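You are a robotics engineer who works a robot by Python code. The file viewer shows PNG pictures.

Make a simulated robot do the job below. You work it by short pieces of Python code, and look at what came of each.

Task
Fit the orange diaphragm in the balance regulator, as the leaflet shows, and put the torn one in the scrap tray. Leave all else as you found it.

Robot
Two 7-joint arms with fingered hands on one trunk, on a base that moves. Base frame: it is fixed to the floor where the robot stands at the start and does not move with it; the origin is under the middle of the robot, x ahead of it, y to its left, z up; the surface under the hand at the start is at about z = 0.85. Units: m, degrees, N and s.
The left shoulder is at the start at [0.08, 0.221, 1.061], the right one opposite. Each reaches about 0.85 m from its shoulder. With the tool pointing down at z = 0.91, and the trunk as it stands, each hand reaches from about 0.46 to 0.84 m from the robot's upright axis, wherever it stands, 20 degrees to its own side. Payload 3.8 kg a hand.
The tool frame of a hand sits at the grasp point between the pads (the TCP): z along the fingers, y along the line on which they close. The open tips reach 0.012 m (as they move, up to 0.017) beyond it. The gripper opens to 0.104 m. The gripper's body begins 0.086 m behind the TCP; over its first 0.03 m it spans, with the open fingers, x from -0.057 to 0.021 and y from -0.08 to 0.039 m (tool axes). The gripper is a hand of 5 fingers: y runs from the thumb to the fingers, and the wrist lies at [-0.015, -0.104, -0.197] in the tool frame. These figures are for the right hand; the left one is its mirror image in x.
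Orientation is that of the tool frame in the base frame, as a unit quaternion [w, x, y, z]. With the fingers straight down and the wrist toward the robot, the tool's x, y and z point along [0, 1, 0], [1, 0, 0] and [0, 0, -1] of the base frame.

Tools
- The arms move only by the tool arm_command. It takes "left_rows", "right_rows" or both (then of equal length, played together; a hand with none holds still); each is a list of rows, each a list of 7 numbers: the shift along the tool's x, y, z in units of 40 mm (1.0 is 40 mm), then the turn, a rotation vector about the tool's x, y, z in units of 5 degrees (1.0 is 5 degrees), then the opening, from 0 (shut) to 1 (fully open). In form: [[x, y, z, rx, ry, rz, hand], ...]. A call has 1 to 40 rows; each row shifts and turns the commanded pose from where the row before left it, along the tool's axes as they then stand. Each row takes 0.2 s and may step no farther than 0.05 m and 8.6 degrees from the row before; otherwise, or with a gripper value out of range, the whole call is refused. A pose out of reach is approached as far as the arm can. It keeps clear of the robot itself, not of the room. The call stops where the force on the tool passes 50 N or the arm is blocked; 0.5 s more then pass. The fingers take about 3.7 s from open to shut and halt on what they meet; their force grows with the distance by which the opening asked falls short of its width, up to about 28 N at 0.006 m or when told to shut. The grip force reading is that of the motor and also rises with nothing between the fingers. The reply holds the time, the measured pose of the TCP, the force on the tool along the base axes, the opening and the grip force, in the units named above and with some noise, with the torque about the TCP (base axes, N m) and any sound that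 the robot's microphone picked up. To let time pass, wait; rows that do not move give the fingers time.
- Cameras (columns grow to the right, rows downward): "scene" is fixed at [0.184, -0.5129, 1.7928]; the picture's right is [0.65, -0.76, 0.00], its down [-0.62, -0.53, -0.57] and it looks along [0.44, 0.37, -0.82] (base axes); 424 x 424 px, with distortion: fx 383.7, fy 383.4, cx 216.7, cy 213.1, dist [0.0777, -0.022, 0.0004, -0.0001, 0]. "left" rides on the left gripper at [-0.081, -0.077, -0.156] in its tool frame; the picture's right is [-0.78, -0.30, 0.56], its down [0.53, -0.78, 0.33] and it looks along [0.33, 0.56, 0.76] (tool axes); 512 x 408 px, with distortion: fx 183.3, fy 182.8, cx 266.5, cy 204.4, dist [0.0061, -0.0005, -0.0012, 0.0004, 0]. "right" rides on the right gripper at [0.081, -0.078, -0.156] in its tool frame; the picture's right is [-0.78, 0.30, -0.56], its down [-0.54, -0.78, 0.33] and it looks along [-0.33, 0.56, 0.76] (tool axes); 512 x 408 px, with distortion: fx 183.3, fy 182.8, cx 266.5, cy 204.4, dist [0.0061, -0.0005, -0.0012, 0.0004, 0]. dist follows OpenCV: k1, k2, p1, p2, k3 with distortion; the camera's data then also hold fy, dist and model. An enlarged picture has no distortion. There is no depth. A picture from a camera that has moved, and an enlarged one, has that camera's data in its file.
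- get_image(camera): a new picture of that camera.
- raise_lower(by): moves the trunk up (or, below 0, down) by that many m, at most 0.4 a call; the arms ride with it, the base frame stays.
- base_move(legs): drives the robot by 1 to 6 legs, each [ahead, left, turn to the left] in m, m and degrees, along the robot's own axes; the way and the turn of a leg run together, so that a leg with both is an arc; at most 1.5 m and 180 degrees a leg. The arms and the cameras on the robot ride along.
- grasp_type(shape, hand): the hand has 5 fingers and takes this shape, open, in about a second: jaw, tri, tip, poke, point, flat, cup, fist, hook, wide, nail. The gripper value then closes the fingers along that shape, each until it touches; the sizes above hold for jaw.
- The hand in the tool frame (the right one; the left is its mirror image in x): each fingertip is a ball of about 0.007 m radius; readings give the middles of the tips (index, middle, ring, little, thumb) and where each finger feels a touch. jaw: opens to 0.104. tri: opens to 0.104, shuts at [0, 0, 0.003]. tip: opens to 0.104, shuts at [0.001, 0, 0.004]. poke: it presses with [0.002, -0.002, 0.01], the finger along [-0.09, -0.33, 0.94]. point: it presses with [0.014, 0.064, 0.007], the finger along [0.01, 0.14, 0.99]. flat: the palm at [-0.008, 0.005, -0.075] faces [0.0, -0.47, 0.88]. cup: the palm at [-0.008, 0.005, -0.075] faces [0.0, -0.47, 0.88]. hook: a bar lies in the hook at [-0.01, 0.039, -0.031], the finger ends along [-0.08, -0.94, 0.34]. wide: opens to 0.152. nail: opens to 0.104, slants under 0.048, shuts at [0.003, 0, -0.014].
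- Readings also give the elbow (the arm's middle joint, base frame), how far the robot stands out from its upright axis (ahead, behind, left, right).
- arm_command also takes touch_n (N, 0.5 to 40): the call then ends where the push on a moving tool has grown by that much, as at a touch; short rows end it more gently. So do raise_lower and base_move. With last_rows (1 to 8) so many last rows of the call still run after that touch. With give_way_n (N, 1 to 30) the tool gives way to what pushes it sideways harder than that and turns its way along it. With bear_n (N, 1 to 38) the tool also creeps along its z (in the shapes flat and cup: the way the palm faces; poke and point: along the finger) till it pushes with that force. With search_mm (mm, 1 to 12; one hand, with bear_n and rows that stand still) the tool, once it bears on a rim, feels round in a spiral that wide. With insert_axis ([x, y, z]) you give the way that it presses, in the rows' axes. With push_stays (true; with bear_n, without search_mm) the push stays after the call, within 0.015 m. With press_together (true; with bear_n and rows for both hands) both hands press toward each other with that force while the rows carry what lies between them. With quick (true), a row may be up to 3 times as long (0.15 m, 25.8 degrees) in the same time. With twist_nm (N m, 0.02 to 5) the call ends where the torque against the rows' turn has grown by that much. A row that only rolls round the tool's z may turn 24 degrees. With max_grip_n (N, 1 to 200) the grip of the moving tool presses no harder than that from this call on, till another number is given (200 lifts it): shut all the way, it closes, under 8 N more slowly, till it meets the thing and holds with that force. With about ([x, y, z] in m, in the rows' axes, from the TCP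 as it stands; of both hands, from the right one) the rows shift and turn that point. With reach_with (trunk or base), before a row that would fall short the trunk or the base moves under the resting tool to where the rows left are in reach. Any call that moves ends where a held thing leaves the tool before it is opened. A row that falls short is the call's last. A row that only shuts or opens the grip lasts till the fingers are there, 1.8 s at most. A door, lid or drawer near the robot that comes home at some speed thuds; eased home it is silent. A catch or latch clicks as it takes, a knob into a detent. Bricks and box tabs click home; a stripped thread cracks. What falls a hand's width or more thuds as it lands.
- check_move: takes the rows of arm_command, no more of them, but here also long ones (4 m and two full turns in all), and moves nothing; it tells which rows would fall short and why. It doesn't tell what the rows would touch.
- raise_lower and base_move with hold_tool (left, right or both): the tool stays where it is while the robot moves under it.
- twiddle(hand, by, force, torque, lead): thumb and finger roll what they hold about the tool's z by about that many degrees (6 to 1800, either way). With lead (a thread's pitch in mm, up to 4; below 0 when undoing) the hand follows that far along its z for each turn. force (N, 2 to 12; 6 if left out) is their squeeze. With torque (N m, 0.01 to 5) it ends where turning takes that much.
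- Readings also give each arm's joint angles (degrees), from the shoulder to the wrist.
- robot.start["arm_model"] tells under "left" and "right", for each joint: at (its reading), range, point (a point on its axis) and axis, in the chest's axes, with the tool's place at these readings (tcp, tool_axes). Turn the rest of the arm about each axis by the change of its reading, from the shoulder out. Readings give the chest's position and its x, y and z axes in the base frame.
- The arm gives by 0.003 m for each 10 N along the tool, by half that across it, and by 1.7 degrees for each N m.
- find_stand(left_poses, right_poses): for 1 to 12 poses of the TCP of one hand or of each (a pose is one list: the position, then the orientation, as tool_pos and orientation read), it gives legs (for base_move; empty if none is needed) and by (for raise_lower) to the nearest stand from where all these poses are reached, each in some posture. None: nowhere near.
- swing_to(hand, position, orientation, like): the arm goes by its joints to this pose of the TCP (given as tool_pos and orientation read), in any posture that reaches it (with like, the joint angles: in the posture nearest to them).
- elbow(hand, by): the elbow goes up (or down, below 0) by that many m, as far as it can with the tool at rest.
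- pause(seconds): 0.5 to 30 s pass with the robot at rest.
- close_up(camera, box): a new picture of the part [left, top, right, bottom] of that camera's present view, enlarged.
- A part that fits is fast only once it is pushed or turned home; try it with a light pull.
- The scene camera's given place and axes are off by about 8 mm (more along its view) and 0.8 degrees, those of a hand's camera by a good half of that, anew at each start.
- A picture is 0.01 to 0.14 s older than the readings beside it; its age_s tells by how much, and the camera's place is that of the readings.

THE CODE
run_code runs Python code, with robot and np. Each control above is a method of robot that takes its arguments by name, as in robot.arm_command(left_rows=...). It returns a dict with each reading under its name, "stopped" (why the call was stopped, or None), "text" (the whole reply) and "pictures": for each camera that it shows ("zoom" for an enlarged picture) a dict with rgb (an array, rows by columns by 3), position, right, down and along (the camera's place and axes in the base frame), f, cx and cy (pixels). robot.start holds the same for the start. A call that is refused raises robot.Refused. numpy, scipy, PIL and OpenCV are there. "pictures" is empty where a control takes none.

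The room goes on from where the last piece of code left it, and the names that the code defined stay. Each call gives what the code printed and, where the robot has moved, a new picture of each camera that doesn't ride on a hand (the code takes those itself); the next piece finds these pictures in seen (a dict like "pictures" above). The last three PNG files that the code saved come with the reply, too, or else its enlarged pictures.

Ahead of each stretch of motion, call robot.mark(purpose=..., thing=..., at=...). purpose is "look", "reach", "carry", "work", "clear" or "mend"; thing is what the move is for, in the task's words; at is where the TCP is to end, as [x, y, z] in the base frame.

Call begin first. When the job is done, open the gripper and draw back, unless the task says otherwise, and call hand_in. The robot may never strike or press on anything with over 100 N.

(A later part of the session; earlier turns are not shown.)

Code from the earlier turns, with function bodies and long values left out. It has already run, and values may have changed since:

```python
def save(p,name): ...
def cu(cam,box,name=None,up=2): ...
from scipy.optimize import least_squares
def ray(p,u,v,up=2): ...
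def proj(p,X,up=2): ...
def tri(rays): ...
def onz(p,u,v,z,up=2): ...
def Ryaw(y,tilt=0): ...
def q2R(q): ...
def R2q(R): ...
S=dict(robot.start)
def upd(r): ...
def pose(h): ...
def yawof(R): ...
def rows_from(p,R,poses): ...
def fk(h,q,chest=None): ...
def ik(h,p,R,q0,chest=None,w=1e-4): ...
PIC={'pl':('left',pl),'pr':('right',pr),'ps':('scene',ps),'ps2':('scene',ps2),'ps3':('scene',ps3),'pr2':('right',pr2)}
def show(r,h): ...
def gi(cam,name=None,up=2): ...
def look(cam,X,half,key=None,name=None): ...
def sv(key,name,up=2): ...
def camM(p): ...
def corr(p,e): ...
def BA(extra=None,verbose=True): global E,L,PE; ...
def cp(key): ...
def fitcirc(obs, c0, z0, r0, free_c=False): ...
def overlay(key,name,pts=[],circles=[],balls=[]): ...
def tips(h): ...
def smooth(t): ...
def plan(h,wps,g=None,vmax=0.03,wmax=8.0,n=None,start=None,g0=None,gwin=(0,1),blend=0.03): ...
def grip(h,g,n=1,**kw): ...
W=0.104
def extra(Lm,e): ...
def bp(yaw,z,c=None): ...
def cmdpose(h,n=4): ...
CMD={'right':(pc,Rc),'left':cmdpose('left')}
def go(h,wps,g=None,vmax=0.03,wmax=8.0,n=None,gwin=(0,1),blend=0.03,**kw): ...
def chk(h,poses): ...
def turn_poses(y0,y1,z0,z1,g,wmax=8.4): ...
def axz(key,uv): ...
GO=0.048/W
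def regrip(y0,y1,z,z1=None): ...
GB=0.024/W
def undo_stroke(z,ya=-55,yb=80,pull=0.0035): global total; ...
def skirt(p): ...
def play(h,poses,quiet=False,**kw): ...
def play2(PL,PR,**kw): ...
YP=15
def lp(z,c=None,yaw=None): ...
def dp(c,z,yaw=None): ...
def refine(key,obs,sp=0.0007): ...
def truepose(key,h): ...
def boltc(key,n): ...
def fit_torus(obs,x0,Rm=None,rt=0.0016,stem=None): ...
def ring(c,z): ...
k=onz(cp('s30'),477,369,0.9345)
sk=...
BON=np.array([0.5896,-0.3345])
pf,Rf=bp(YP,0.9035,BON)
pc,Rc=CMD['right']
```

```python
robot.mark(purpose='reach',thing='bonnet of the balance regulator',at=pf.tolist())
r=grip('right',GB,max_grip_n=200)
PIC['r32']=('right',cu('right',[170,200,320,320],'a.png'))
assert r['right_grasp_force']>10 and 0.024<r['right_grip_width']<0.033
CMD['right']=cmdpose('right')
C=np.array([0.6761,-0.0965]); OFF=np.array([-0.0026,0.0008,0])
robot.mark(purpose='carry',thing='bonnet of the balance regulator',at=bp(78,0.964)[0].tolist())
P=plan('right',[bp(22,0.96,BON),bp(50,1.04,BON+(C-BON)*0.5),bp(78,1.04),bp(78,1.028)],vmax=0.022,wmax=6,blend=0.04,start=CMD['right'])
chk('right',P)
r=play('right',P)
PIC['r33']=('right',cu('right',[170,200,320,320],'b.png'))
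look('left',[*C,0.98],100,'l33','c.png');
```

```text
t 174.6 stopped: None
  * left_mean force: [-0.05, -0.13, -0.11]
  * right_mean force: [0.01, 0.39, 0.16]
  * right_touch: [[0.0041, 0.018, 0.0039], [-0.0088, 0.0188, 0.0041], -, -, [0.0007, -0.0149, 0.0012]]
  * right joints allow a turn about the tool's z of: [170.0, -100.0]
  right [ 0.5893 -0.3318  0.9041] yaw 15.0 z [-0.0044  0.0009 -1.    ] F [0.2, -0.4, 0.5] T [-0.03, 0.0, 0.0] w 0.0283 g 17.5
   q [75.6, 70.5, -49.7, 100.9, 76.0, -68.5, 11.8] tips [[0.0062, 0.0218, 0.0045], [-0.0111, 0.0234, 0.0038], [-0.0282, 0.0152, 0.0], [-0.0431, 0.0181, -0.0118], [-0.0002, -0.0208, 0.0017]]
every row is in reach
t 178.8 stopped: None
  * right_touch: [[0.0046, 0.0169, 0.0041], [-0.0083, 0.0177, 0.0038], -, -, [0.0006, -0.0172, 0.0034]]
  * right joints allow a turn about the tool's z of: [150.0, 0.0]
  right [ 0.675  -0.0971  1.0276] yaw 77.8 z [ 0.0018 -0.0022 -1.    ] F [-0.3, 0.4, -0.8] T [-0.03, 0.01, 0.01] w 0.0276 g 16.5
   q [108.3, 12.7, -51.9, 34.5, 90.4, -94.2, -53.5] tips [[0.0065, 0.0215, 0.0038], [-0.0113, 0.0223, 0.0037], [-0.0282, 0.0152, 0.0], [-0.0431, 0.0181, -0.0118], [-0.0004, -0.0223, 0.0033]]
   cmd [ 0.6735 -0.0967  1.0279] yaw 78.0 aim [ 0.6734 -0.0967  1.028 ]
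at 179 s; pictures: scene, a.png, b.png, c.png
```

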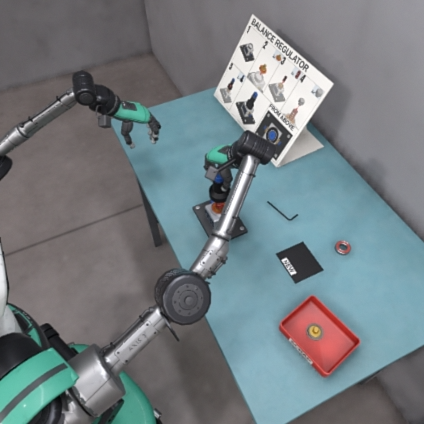

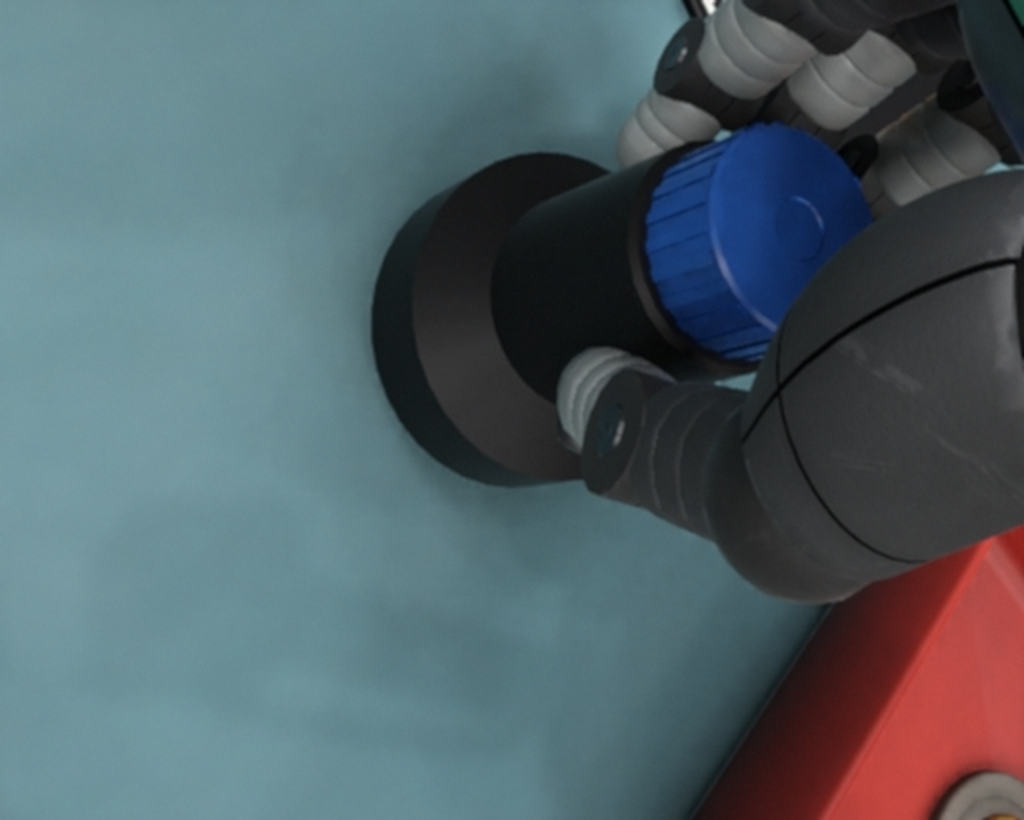

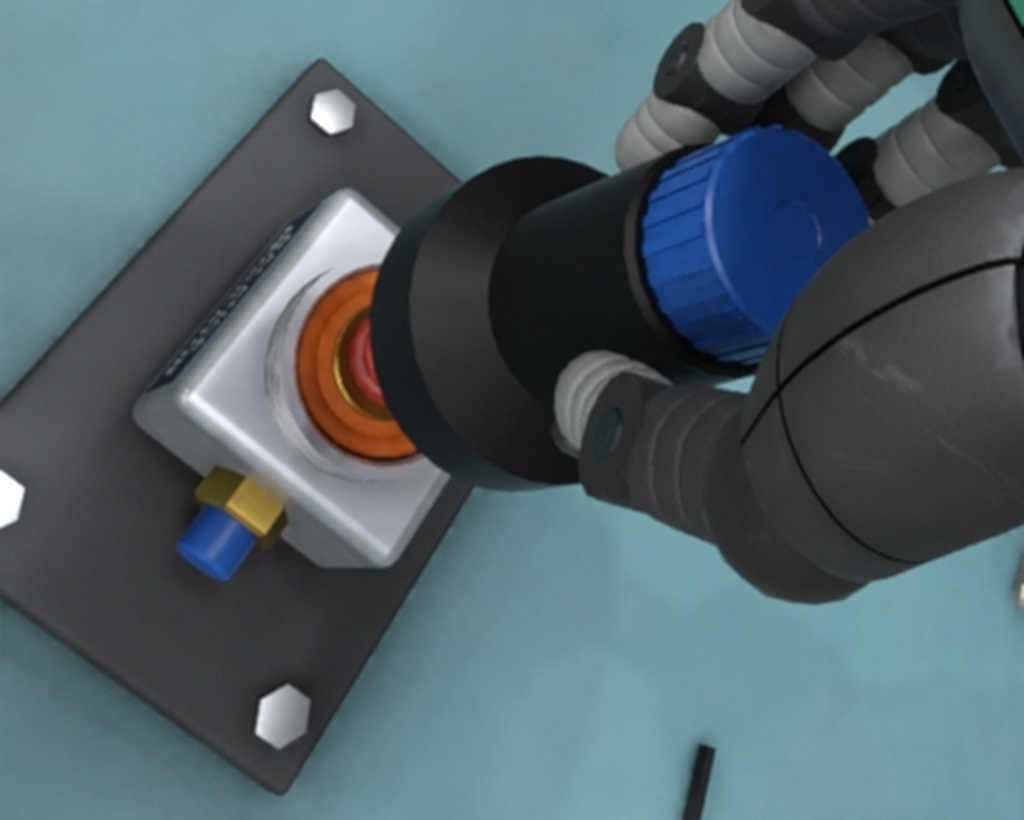

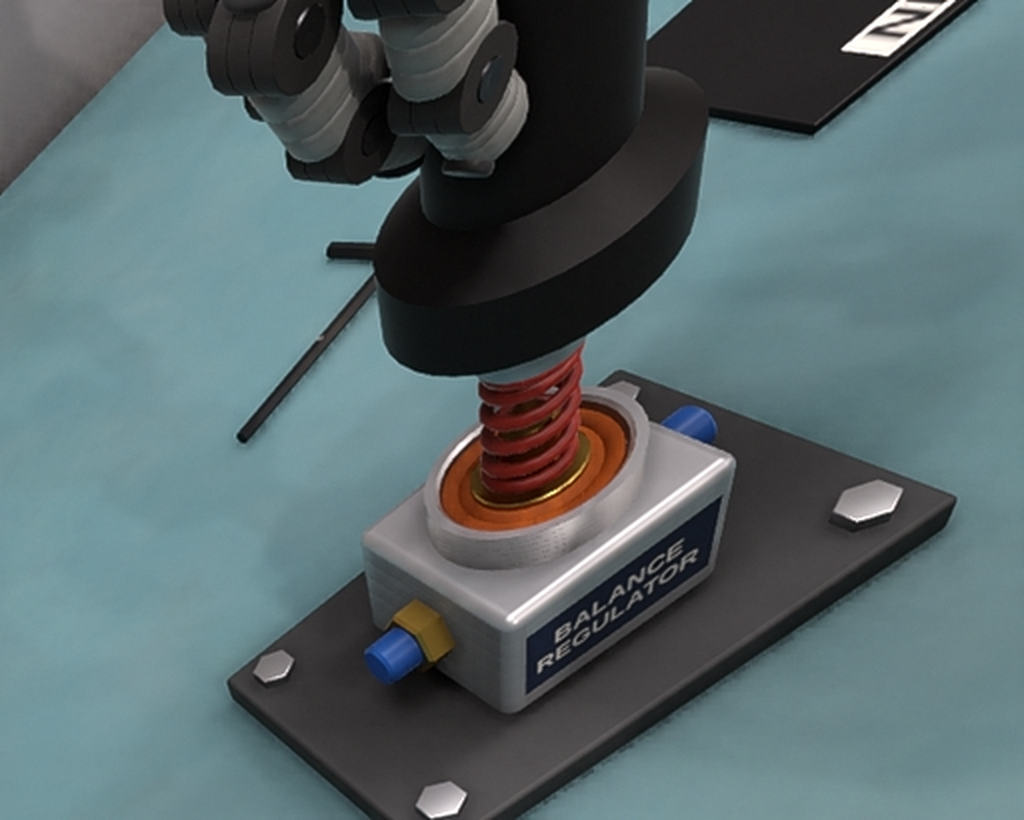

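```python
print(refine('l33',{n:boltc('l33',n) for n in 'ACD'}))
PIC['r33w']=('right',cu('right',[150,200,320,336])); print(refine('r33w',{n:boltc('r33w',n) for n in 'BCD'})); PE['r33']=PE['r33w']
def fitc(obs,c0,z0,r):
    f=lambda x:np.array([np.linalg.norm(onz(p,u,v,x[2])[:2]-x[:2])-r for p,uvs in obs for u,v in uvs])
    s=least_squares(f,[*c0,z0],x_scale=0.001); return s.x,np.abs(s.fun).max().round(4)
ob=[(cp('l33'),[(450,376),(400,364),(550,352),(640,295),(688,235)]),(cp('r33'),[(371,325),(382,265),(400,425),(455,478),(505,491)])]
print(fitc(ob,C,0.975,0.0293),fitcirc(ob,C,0.975,0.029,True))
ot=[(cp('l33'),[(440,305),(550,281),(650,220),(374,258),(709,115)]),(cp('r33'),[(410,310),(540,156),(460,440)])]
print(fitc(ot,C,0.99,0.0293))
print('knob',onz(cp('r33'),796,231,1.0589))
overlay('l33','a.png',circles=[(*C,0.9745,0.0293),(*C,0.9925,0.0293),(*C,0.9165,0.025)])
overlay('r33','b.png',circles=[(*C,0.9745,0.0293),(*C,0.9925,0.0293),(*C,0.9165,0.025),(*C,1.059,0.0157)])
```

```text
(np.float64(0.8), array([-0.0009, -0.0004,  0.0005]), array([0.0697, 0.1852, 0.0036]))
(np.float64(0.5), array([0.0006, 0.0005, 0.0002]), array([0.0428, 0.1487, 0.0235]))
(array([ 0.6782, -0.0966,  0.9722]), np.float64(0.0003)) (array([ 0.9725,  0.0295,  0.6782, -0.0965]), np.float64(0.0002))
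(array([ 0.6775, -0.0962,  0.9897]), np.float64(0.0007))
knob [ 0.6756 -0.096   1.0589]
at 179 s; pictures: a.png, b.png
```

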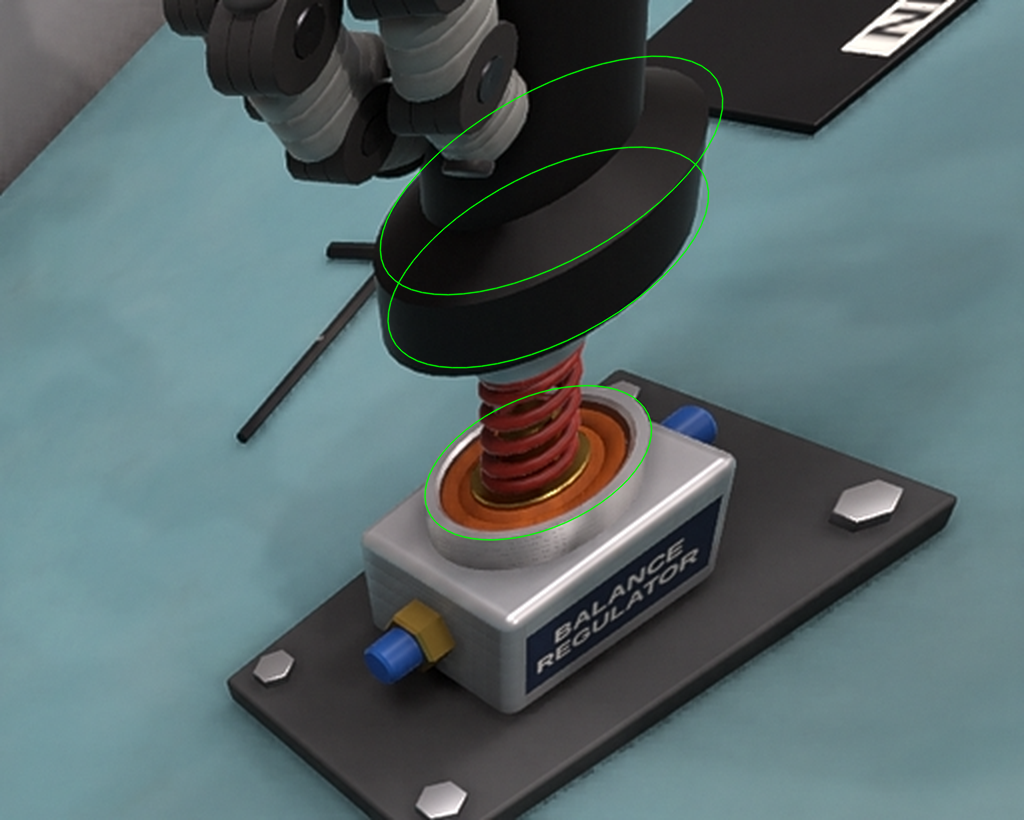

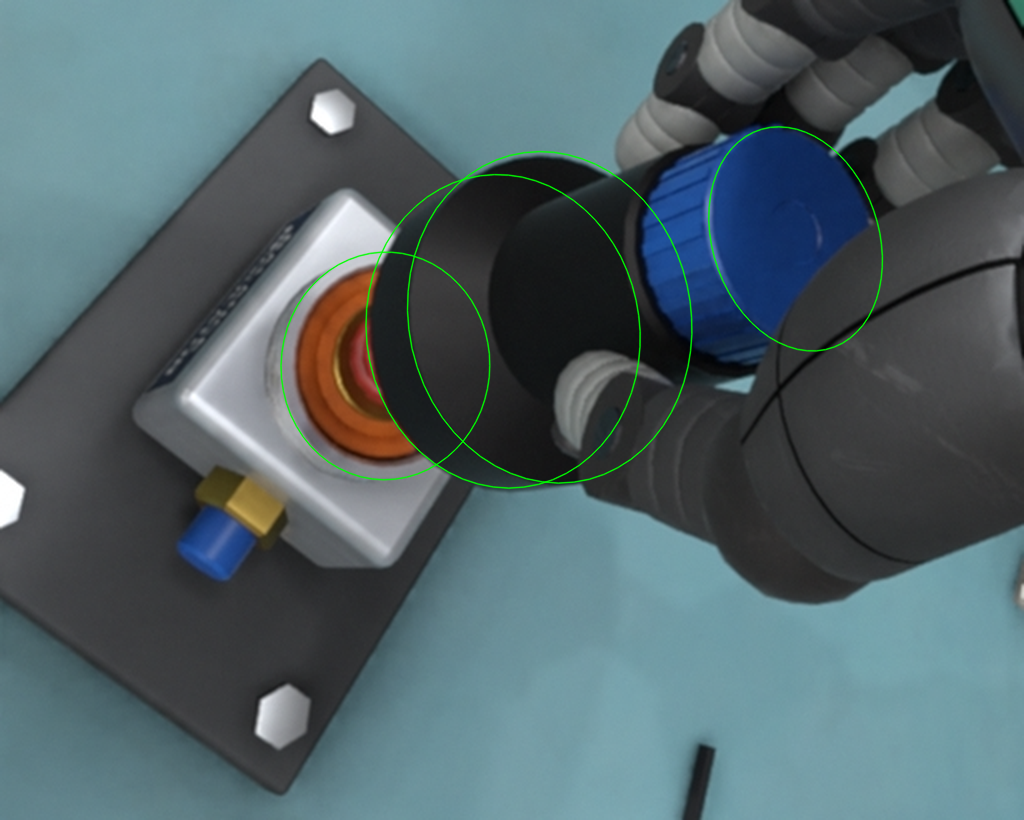

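```python
pc,Rc=CMD['right']; t=pc+[-0.0013,0,0]
robot.mark(purpose='carry',thing='bonnet of the balance regulator',at=[t[0],t[1],0.964])
r=go('right',[([t[0],t[1],1.02],Ryaw(78)),([t[0],t[1],0.976],Ryaw(78))],vmax=0.005,blend=0.004,touch_n=2.5)
PIC['r34']=('right',cu('right',[150,200,320,336])); print(refine('r34',{n:boltc('r34',n) for n in 'BCD'}))
look('left',[*C,0.93],80,'l34'); print(refine('l34',{n:boltc('l34',n) for n in 'AC'}))
zb=CMD['right'][0][2]-0.0545
overlay('l34','a.png',circles=[(*C,zb,0.0293),(*C,zb+0.018,0.0293)],pts=[L[n] for n in 'ABCD'])
overlay('r34','b.png',circles=[(*C,zb,0.0293),(*C,zb+0.018,0.0293),(*C,zb+0.0845,0.0157)],pts=[L[n] for n in 'BCD'])
PIC['s34']=('scene',cu('scene',[180,168,260,248],'c.png'))
```

```text
t 181.7 stopped: None
  * right_touch: [[0.0044, 0.0172, 0.0044], [-0.0081, 0.0186, 0.0041], -, -, [-0.0005, -0.0165, 0.0032]]
  * right joints allow a turn about the tool's z of: [160.0, -10.0]
  right [ 0.6728 -0.096   0.976 ] yaw 77.7 z [ 0.  0. -1.] F [0.3, -0.4, -0.7] T [0.05, 0.01, -0.03] w 0.0272 g 16.5
   q [100.2, 16.9, -51.3, 44.5, 89.4, -90.5, -51.5] tips [[0.0065, 0.0215, 0.0038], [-0.0113, 0.0223, 0.0037], [-0.0282, 0.0152, 0.0], [-0.0431, 0.0181, -0.0118], [-0.0004, -0.0223, 0.0033]]
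   cmd [ 0.672  -0.0967  0.9761] yaw 78.0 aim [ 0.6722 -0.0967  0.976 ]
(np.float64(0.5), array([0.0009, 0.0008, 0.0003]), array([ 0.088 ,  0.1513, -0.0605]))
(np.float64(0.7), array([-0.0009, -0.0002,  0.0007]), array([0.0784, 0.1887, 0.0125]))
at 182 s; pictures: scene, a.png, b.png, c.png
```

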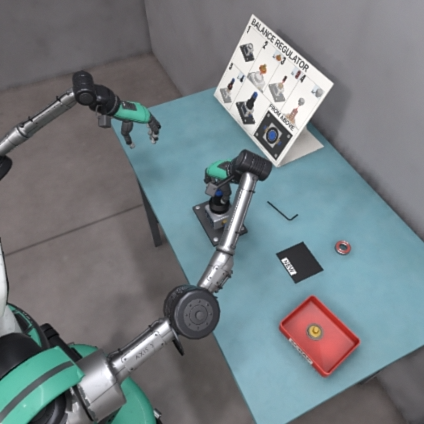

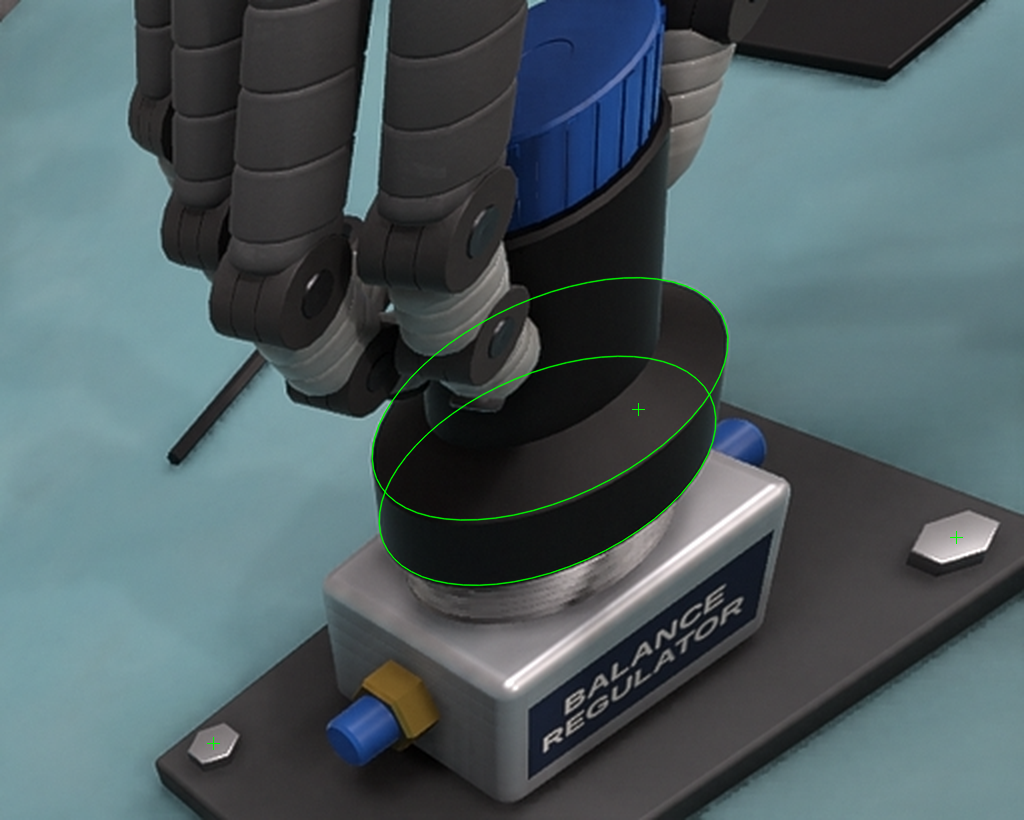

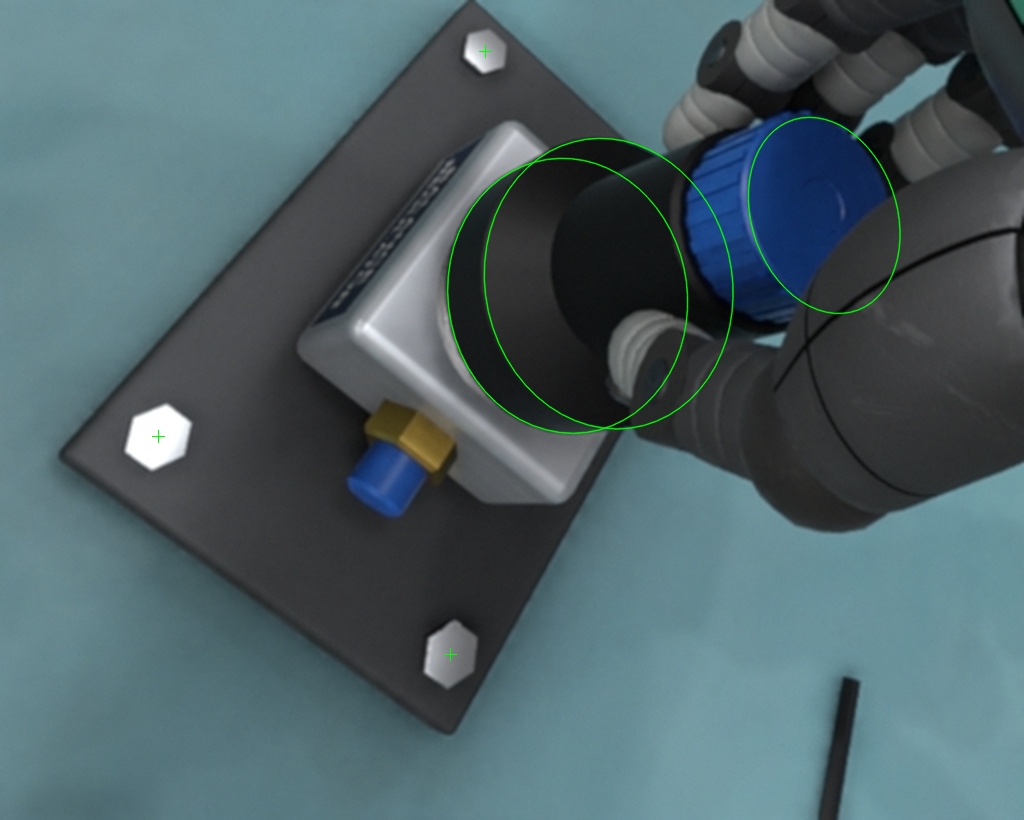

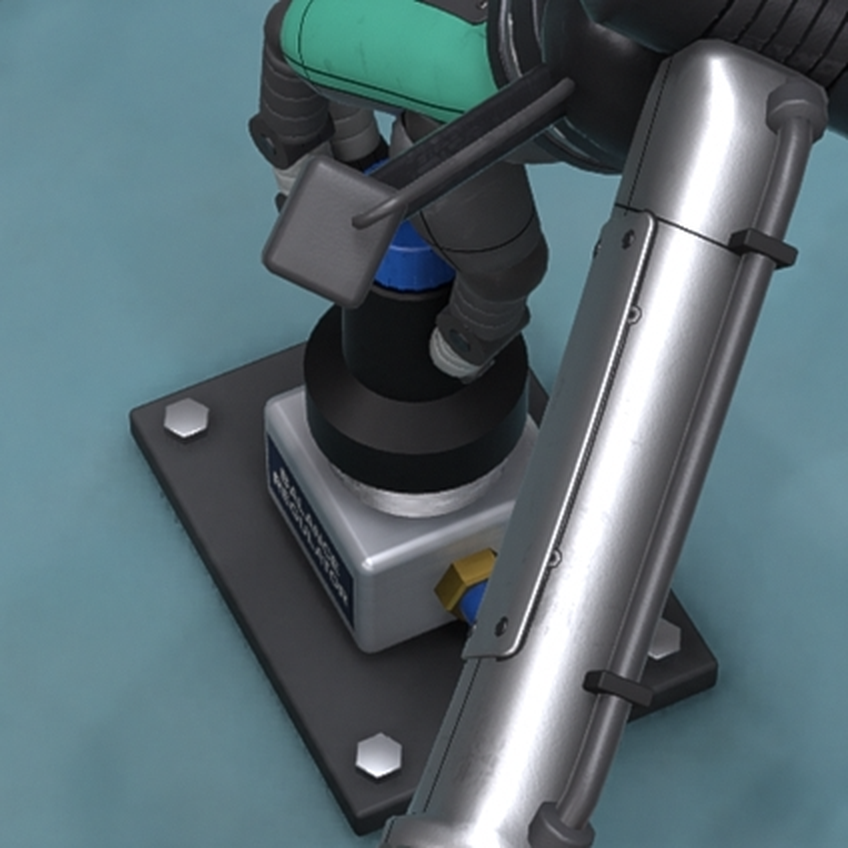

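```python
pc,Rc=CMD['right']; t=pc+[0.0003,-0.0002,0]
r=go('right',[([t[0],t[1],0.961],Ryaw(78))],vmax=0.002,touch_n=4)
PIC['s35']=('scene',cu('scene',[180,168,260,248],'c.png')); print(skirt(PIC['s35'][1]))
look('left',[*C,0.93],80,'l35'); print(refine('l35',{n:boltc('l35',n) for n in 'AC'}))
zb=0.9105
overlay('l35','a.png',circles=[(*C,zb,0.0293),(*C,zb+0.018,0.0293),(*C,zb+0.0845,0.0157)])
```

```text
t 184.1 stopped: stopped in row 9 (right hand): the force on the tool changed by as much as was asked; the commanded pose now lies on the row's line, as far along as the tool got
  * right_touch: [[0.0043, 0.0167, 0.0047], [-0.0095, 0.0181, 0.0039], -, -, [-0.001, -0.0176, 0.0034]]
  * right joints allow a turn about the tool's z of: [160.0, -10.0]
  * stopped in row 9 (right hand): the force on the tool changed by as much as was asked; the commanded pose now lies on the row's line, as far along as the tool got
  right [ 0.6726 -0.0971  0.9656] yaw 77.7 z [ 0.002  -0.0002 -1.    ] F [1.5, -0.2, 0.3] T [-0.01, 0.01, 0.0] w 0.027 g 15.8
   q [98.8, 17.5, -51.2, 45.9, 89.0, -89.7, -51.4] tips [[0.0065, 0.0215, 0.0038], [-0.0113, 0.0223, 0.0037], [-0.0282, 0.0152, 0.0], [-0.0431, 0.0181, -0.0118], [0.0002, -0.0222, 0.0033]]
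   cmd [ 0.6721 -0.0969  0.9654] yaw 78.0 aim [ 0.6723 -0.0969  0.961 ]
257.8929604628737
(np.float64(0.8), array([-0.0009, -0.0002,  0.0007]), array([0.0844, 0.1896, 0.0099]))
at 184 s; pictures: scene, c.png, a.png
```

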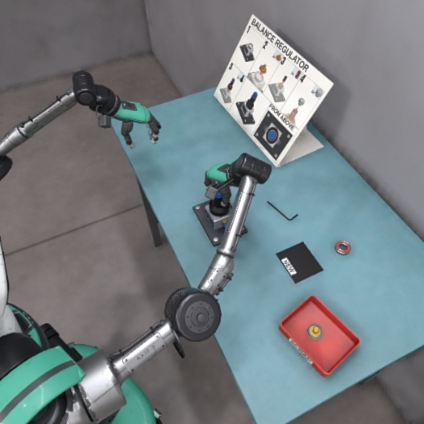

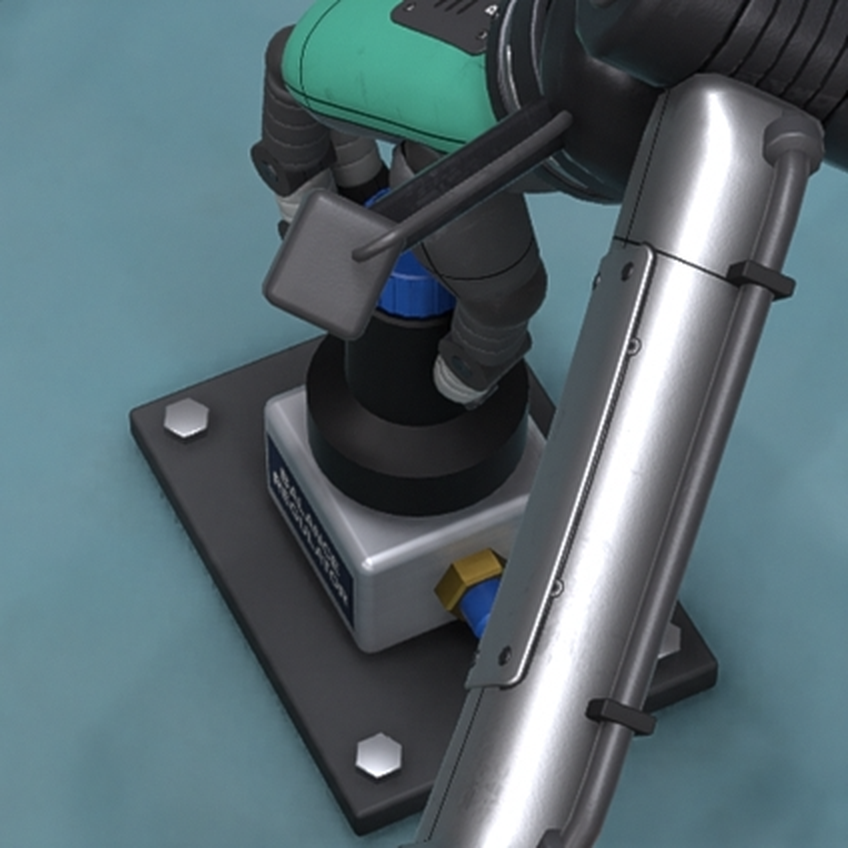

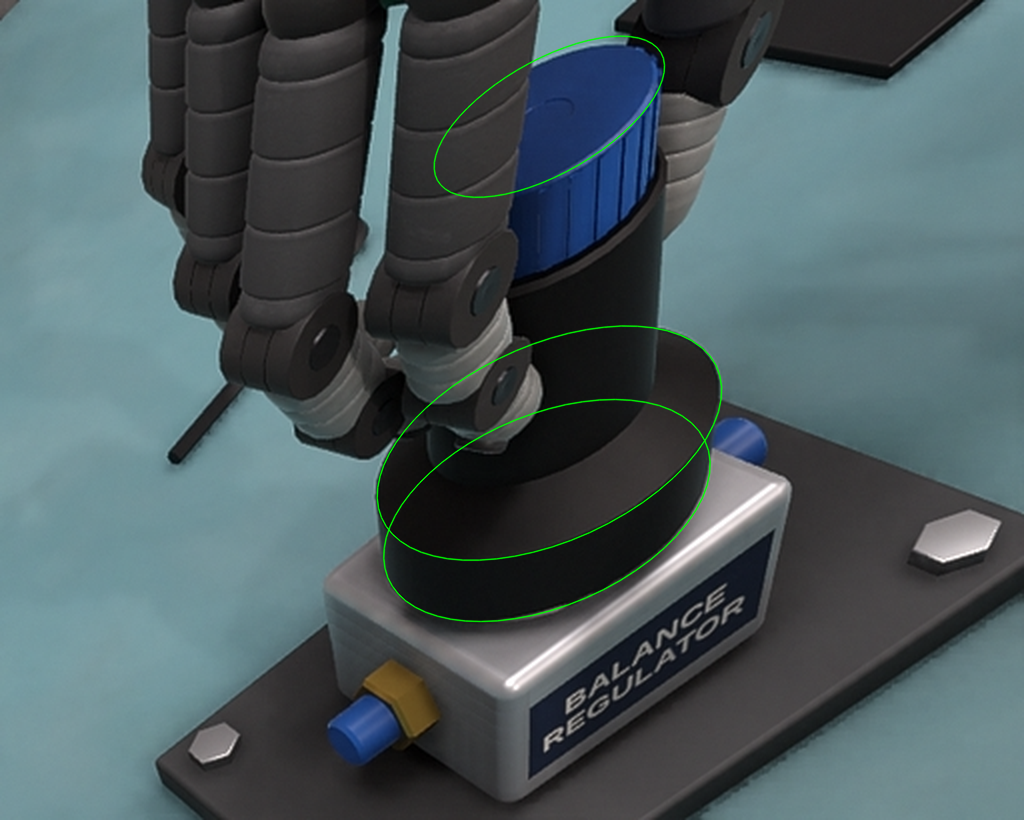

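```python
C=np.array([0.6756,-0.0967])
robot.mark(purpose='work',thing='screw the bonnet onto the balance regulator',at=bp(-55,0.959)[0].tolist())
r=play('right',[(*bp(78,0.9642),GB)]+turn_poses(78,-55,0.9638,0.963,GB),twist_nm=0.4)
PIC['s36']=('scene',cu('scene',[180,168,260,248],'c.png')); print(skirt(PIC['s36'][1]))
look('right',[*C,0.93],90,'r36','a.png');
tin=133
```

```text
t 188.1 stopped: None
  * right_touch: [[0.0051, 0.0179, 0.0047], [-0.008, 0.0193, 0.0036], -, -, [-0.0006, -0.0174, 0.0035]]
  * right joints allow a turn about the tool's z of: [20.0, -140.0]
  right [ 0.6765 -0.0947  0.9649] yaw -54.8 z [ 0.0006 -0.0019 -1.    ] F [0.8, -1.8, 0.9] T [0.02, -0.02, 0.09] w 0.0271 g 18.2
   q [104.4, 8.1, -70.7, 57.8, 40.7, -110.9, 90.1] tips [[0.0065, 0.0215, 0.0038], [-0.0113, 0.0223, 0.0037], [-0.0282, 0.0152, 0.0], [-0.0431, 0.0181, -0.0118], [-0.0006, -0.022, 0.0028]]
   cmd [ 0.6776 -0.0941  0.9638] yaw -55.0 aim [ 0.6773 -0.0946  0.963 ]
258.70343580470166
at 188 s; pictures: scene, c.png, a.png
```

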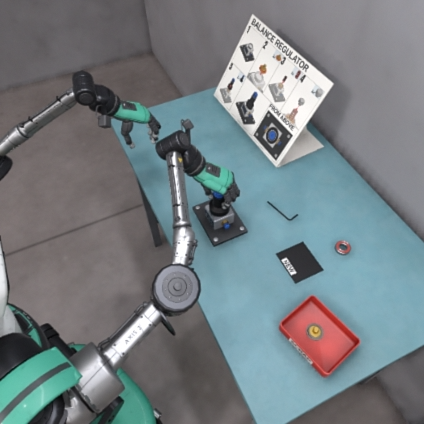

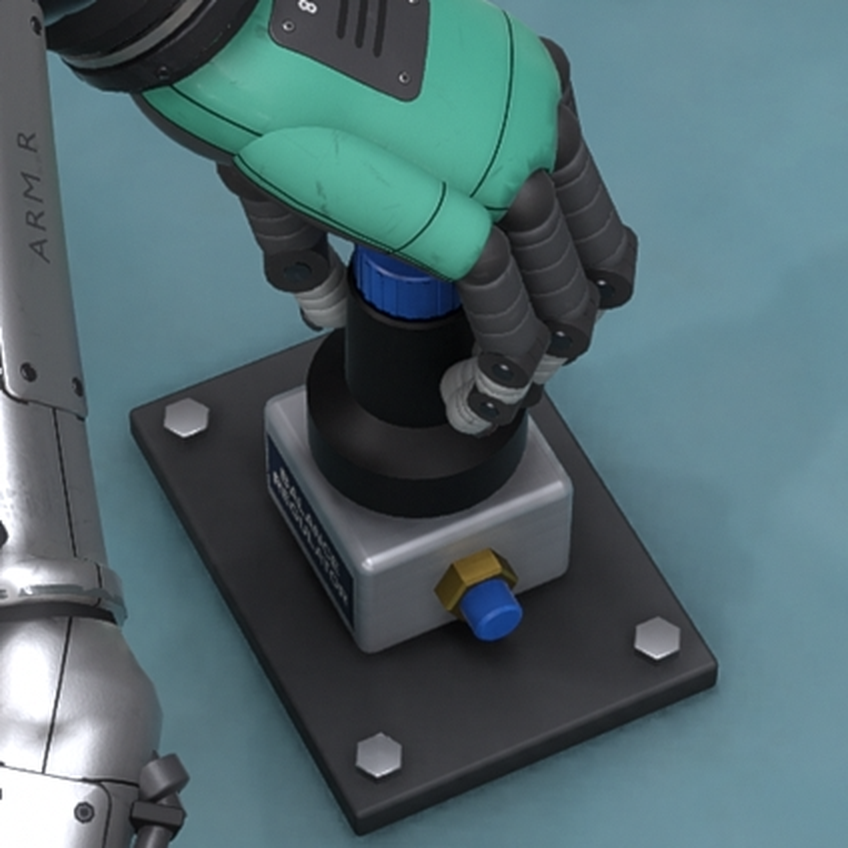

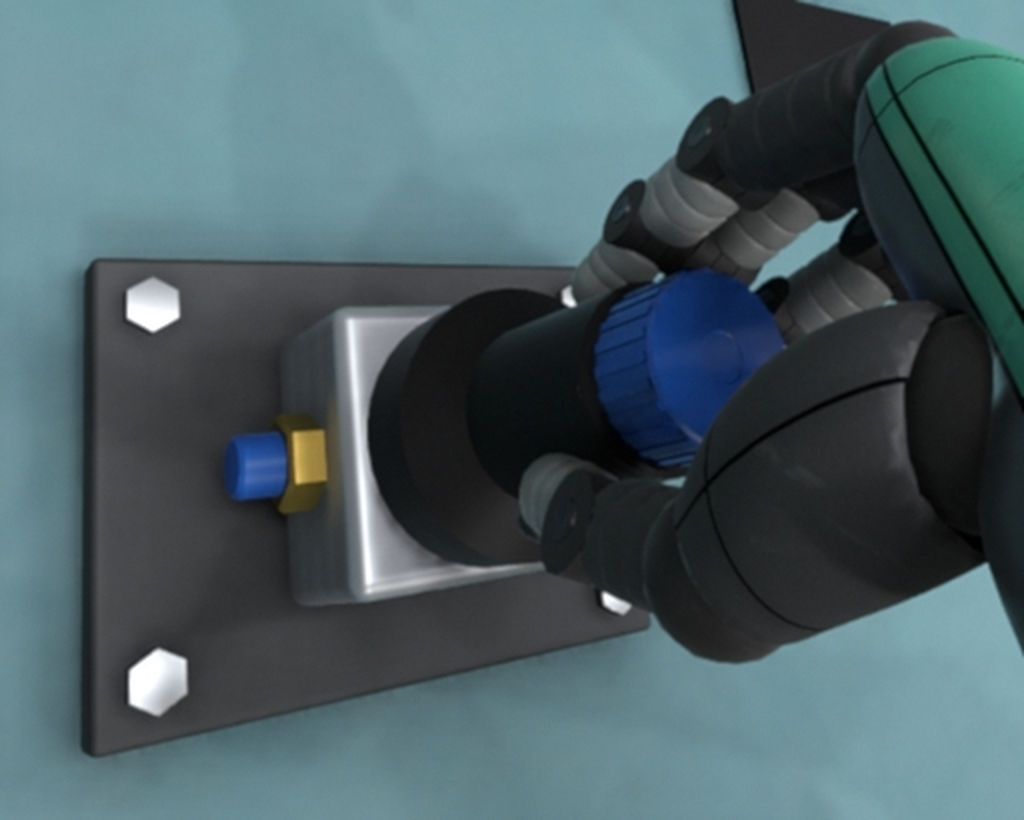

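```python
last=skirt(PIC['s36'][1])
def do_stroke(s,ya=80,yb=-55,tw=0.4,g=None):
    z=0.9592+(264.1-s)/1.15*0.001
    y0=round(yawof(CMD['right'][1])); zc=CMD['right'][0][2]
    return play('right',regrip(y0,ya,zc,z)+turn_poses(ya,yb,z,z-0.0009,GB),twist_nm=tw)
for i in range(6):
    r=do_stroke(last); tin+=135
    PIC['s37']=('scene',cu('scene',[180,168,260,248],'a.png')); s=skirt(PIC['s37'][1]); print(tin,s)
    F=np.array(r['right_contact_force']); ok=0.35<s-last<1.25; last=s
    if r['stopped'] or not ok or np.linalg.norm(F)>9 or s>263.0: break
```

```text
t 198.3 stopped: None
  * right_touch: [[0.0042, 0.0187, 0.004], [-0.0099, 0.018, 0.0037], -, -, [-0.0012, -0.0152, 0.0029]]
  * right joints allow a turn about the tool's z of: [20.0, -140.0]
  right [ 0.6783 -0.0948  0.9629] yaw -55.2 z [ 0.0082  0.0005 -1.    ] F [5.4, 1.0, 1.6] T [-0.03, -0.03, 0.03] w 0.0278 g 17.4
   q [104.2, 8.1, -70.5, 58.0, 40.3, -110.9, 90.6] tips [[0.0069, 0.0222, 0.0042], [-0.0104, 0.0229, 0.0041], [-0.0282, 0.0152, 0.0], [-0.0431, 0.0181, -0.0118], [0.0012, -0.0206, 0.0028]]
   cmd [ 0.6767 -0.0942  0.9622] yaw -55.0 aim [ 0.6773 -0.0946  0.963 ]
268 259.6943674976916
t 209.8 stopped: None
  * right_touch: [[0.0041, 0.0186, 0.0045], [-0.0096, 0.0192, 0.0041], -, -, [-0.0002, -0.0163, 0.002]]
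  * right joints allow a turn about the tool's z of: [20.0, -140.0]
  right [ 0.6774 -0.0933  0.9618] yaw -54.8 z [ 0.0031 -0.0032 -1.    ] F [0.5, 0.0, 2.7] T [-0.07, -0.03, 0.04] w 0.0288 g 21.8
   q [104.2, 8.0, -70.9, 57.7, 40.7, -110.7, 90.4] tips [[0.0069, 0.0222, 0.0042], [-0.0123, 0.0234, 0.0045], [-0.028, 0.0178, 0.0002], [-0.0432, 0.0202, -0.0121], [0.0012, -0.0221, 0.0014]]
   cmd [ 0.6771 -0.094   0.9607] yaw -55.0 aim [ 0.6773 -0.0946  0.9621]
403 260.57497565725413
t 219.3 stopped: None
  * right_touch: [[0.005, 0.0183, 0.0034], [-0.0098, 0.0186, 0.0033], -, -, [-0.0012, -0.0155, 0.0031]]
  * right joints allow a turn about the tool's z of: [20.0, -140.0]
  right [ 0.6776 -0.0934  0.9614] yaw -55.2 z [ 0.0063 -0.0001 -1.    ] F [3.6, -0.3, 1.0] T [-0.06, 0.01, 0.02] w 0.0274 g 16.3
   q [105.5, 8.7, -73.5, 58.3, 43.6, -109.9, 92.0] tips [[0.0069, 0.0222, 0.0042], [-0.0108, 0.023, 0.0045], [-0.0282, 0.0158, -0.0001], [-0.043, 0.0181, -0.0116], [0.001, -0.0207, 0.0032]]
   cmd [ 0.6768 -0.0938  0.9609] yaw -55.0 aim [ 0.6773 -0.0946  0.9614]
538 261.4426652892562
t 229.2 stopped: None
  * right_touch: [[0.0038, 0.0188, 0.0046], [-0.0094, 0.0201, 0.0026], -, -, [0.0015, -0.015, 0.002]]
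  * right joints allow a turn about the tool's z of: [20.0, -140.0]
  right [ 0.6766 -0.0931  0.9594] yaw -54.7 z [ 0.0032  0.0031 -1.    ] F [-0.6, -0.7, 0.6] T [-0.07, -0.01, 0.02] w 0.0285 g 21.0
   q [105.1, 8.7, -72.9, 58.4, 43.2, -109.9, 91.5] tips [[0.0064, 0.0229, 0.0041], [-0.012, 0.0245, 0.0028], [-0.0279, 0.0197, -0.0007], [-0.0417, 0.0212, -0.012], [0.0007, -0.0192, 0.0021]]
   cmd [ 0.677  -0.0938  0.959 ] yaw -55.0 aim [ 0.6773 -0.0946  0.9606]
673 262.04378698224855
t 239.1 stopped: None
  * right_touch: [[0.0047, 0.0184, 0.0042], [-0.0112, 0.0186, 0.0031], -, -, [-0.0004, -0.0159, 0.0017]]
  * right joints allow a turn about the tool's z of: [20.0, -140.0]
  right [ 0.6776 -0.0936  0.9595] yaw -55.2 z [ 0.005  -0.0026 -1.    ] F [0.7, -0.2, 3.6] T [-0.05, -0.02, 0.0] w 0.0277 g 18.2
   q [105.6, 8.5, -74.2, 57.9, 43.9, -109.5, 92.1] tips [[0.0062, 0.0223, 0.0037], [-0.0114, 0.0225, 0.0023], [-0.0283, 0.0161, 0.001], [-0.0434, 0.0192, -0.0116], [0.0006, -0.021, 0.0019]]
   cmd [ 0.677  -0.0942  0.9592] yaw -55.0 aim [ 0.6773 -0.0946  0.9601]
808 262.7529761904762
t 249.1 stopped: None
  * right_touch: [[0.0056, 0.0189, 0.0038], [-0.007, 0.0194, 0.0027], -, -, [0.0014, -0.0174, 0.0024]]
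  * right joints allow a turn about the tool's z of: [20.0, -140.0]
  right [ 0.6768 -0.0947  0.9604] yaw -54.8 z [ 0.007   0.0043 -1.    ] F [-1.2, -2.6, 1.6] T [-0.04, -0.01, 0.04] w 0.0288 g 22.1
   q [106.1, 9.2, -75.3, 58.5, 45.5, -109.0, 92.6] tips [[0.0069, 0.0214, 0.0035], [-0.0111, 0.023, 0.0025], [-0.0278, 0.0178, 0.0003], [-0.0434, 0.0192, -0.0116], [0.0015, -0.0231, 0.002]]
   cmd [ 0.6771 -0.0938  0.9591] yaw -55.0 aim [ 0.6773 -0.0946  0.9595]
943 263.4332860184528
at 249 s; pictures: scene, a.png
```

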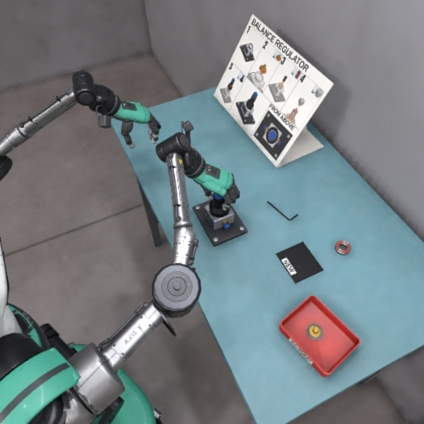

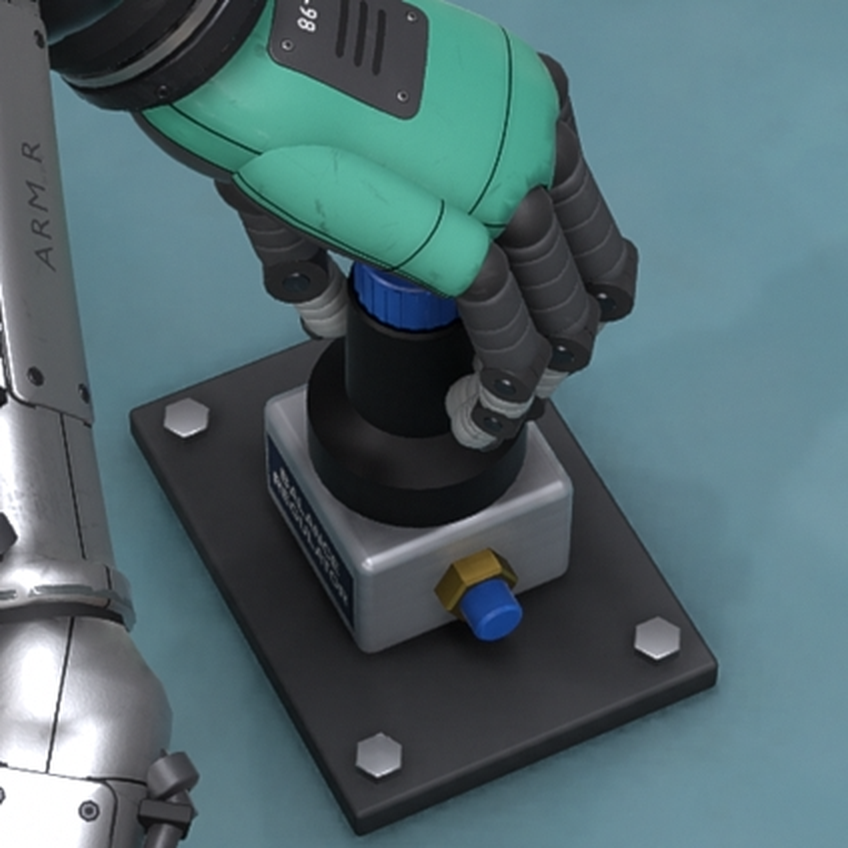

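```python
GT=0.021/W
zc=CMD['right'][0][2]; z=0.9595
P=[(*bp(-55,zc),GO)]+turn_poses(-55,85,zc,z,GO)+[(*bp(85,z),GT)]
r=play('right',P)
PIC['r38a']=('right',cu('right',[215,195,335,291],'b.png'))
P=turn_poses(85,-15,z,z-0.0005,GT)[:-1]
y=yawof(P[-1][1])
P+=[(*bp(yy,z-0.0007),GT) for yy in np.arange(y-4,-56,-4)]
r=play('right',P,twist_nm=0.42)
PIC['s38']=('scene',cu('scene',[180,168,260,248],'a.png')); print(skirt(PIC['s38'][1]))
PIC['r38']=('right',cu('right',[215,195,335,291],'c.png'))
```

```text
t 255.3 stopped: None
  * right_touch: [[0.005, 0.0184, 0.0039], [-0.01, 0.018, 0.0045], -, -, [0.0001, -0.0172, 0.0033]]
  * right joints allow a turn about the tool's z of: [170.0, 0.0]
  right [ 0.6729 -0.0979  0.9578] yaw 85.0 z [ 0.004  -0.0002 -1.    ] F [-2.0, -2.9, -0.3] T [0.01, -0.06, -0.07] w 0.0263 g 27.8
   q [102.5, 15.6, -57.8, 38.1, 96.7, -90.9, -61.5] tips [[0.0069, 0.0214, 0.0035], [-0.011, 0.0218, 0.0033], [-0.0281, 0.0184, 0.001], [-0.0429, 0.0202, -0.0121], [0.0017, -0.0209, 0.0027]]
   cmd [ 0.6725 -0.0972  0.9588] yaw 85.1 aim [ 0.6729 -0.0973  0.9595]
t 260.5 stopped: None
  * right_touch: [[0.0051, 0.0173, 0.0037], [-0.0103, 0.0184, 0.0035], -, -, [-0.0024, -0.0174, 0.0026]]
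  * right joints allow a turn about the tool's z of: [20.0, -140.0]
  right [ 0.6778 -0.094   0.9574] yaw -54.4 z [ 0.  0. -1.] F [0.9, 2.0, -0.5] T [-0.03, -0.05, 0.22] w 0.0257 g 21.5
   q [107.5, 9.4, -77.8, 58.4, 48.1, -108.0, 92.9] tips [[0.0069, 0.0214, 0.0035], [-0.0097, 0.0229, 0.0036], [-0.0281, 0.0165, 0.0003], [-0.0428, 0.0184, -0.0116], [-0.0015, -0.0202, 0.0027]]
   cmd [ 0.6769 -0.0944  0.9598] yaw -54.8 aim [ 0.6773 -0.0945  0.9588]
264.1260086902545
at 260 s; pictures: scene, b.png, a.png, c.png
```

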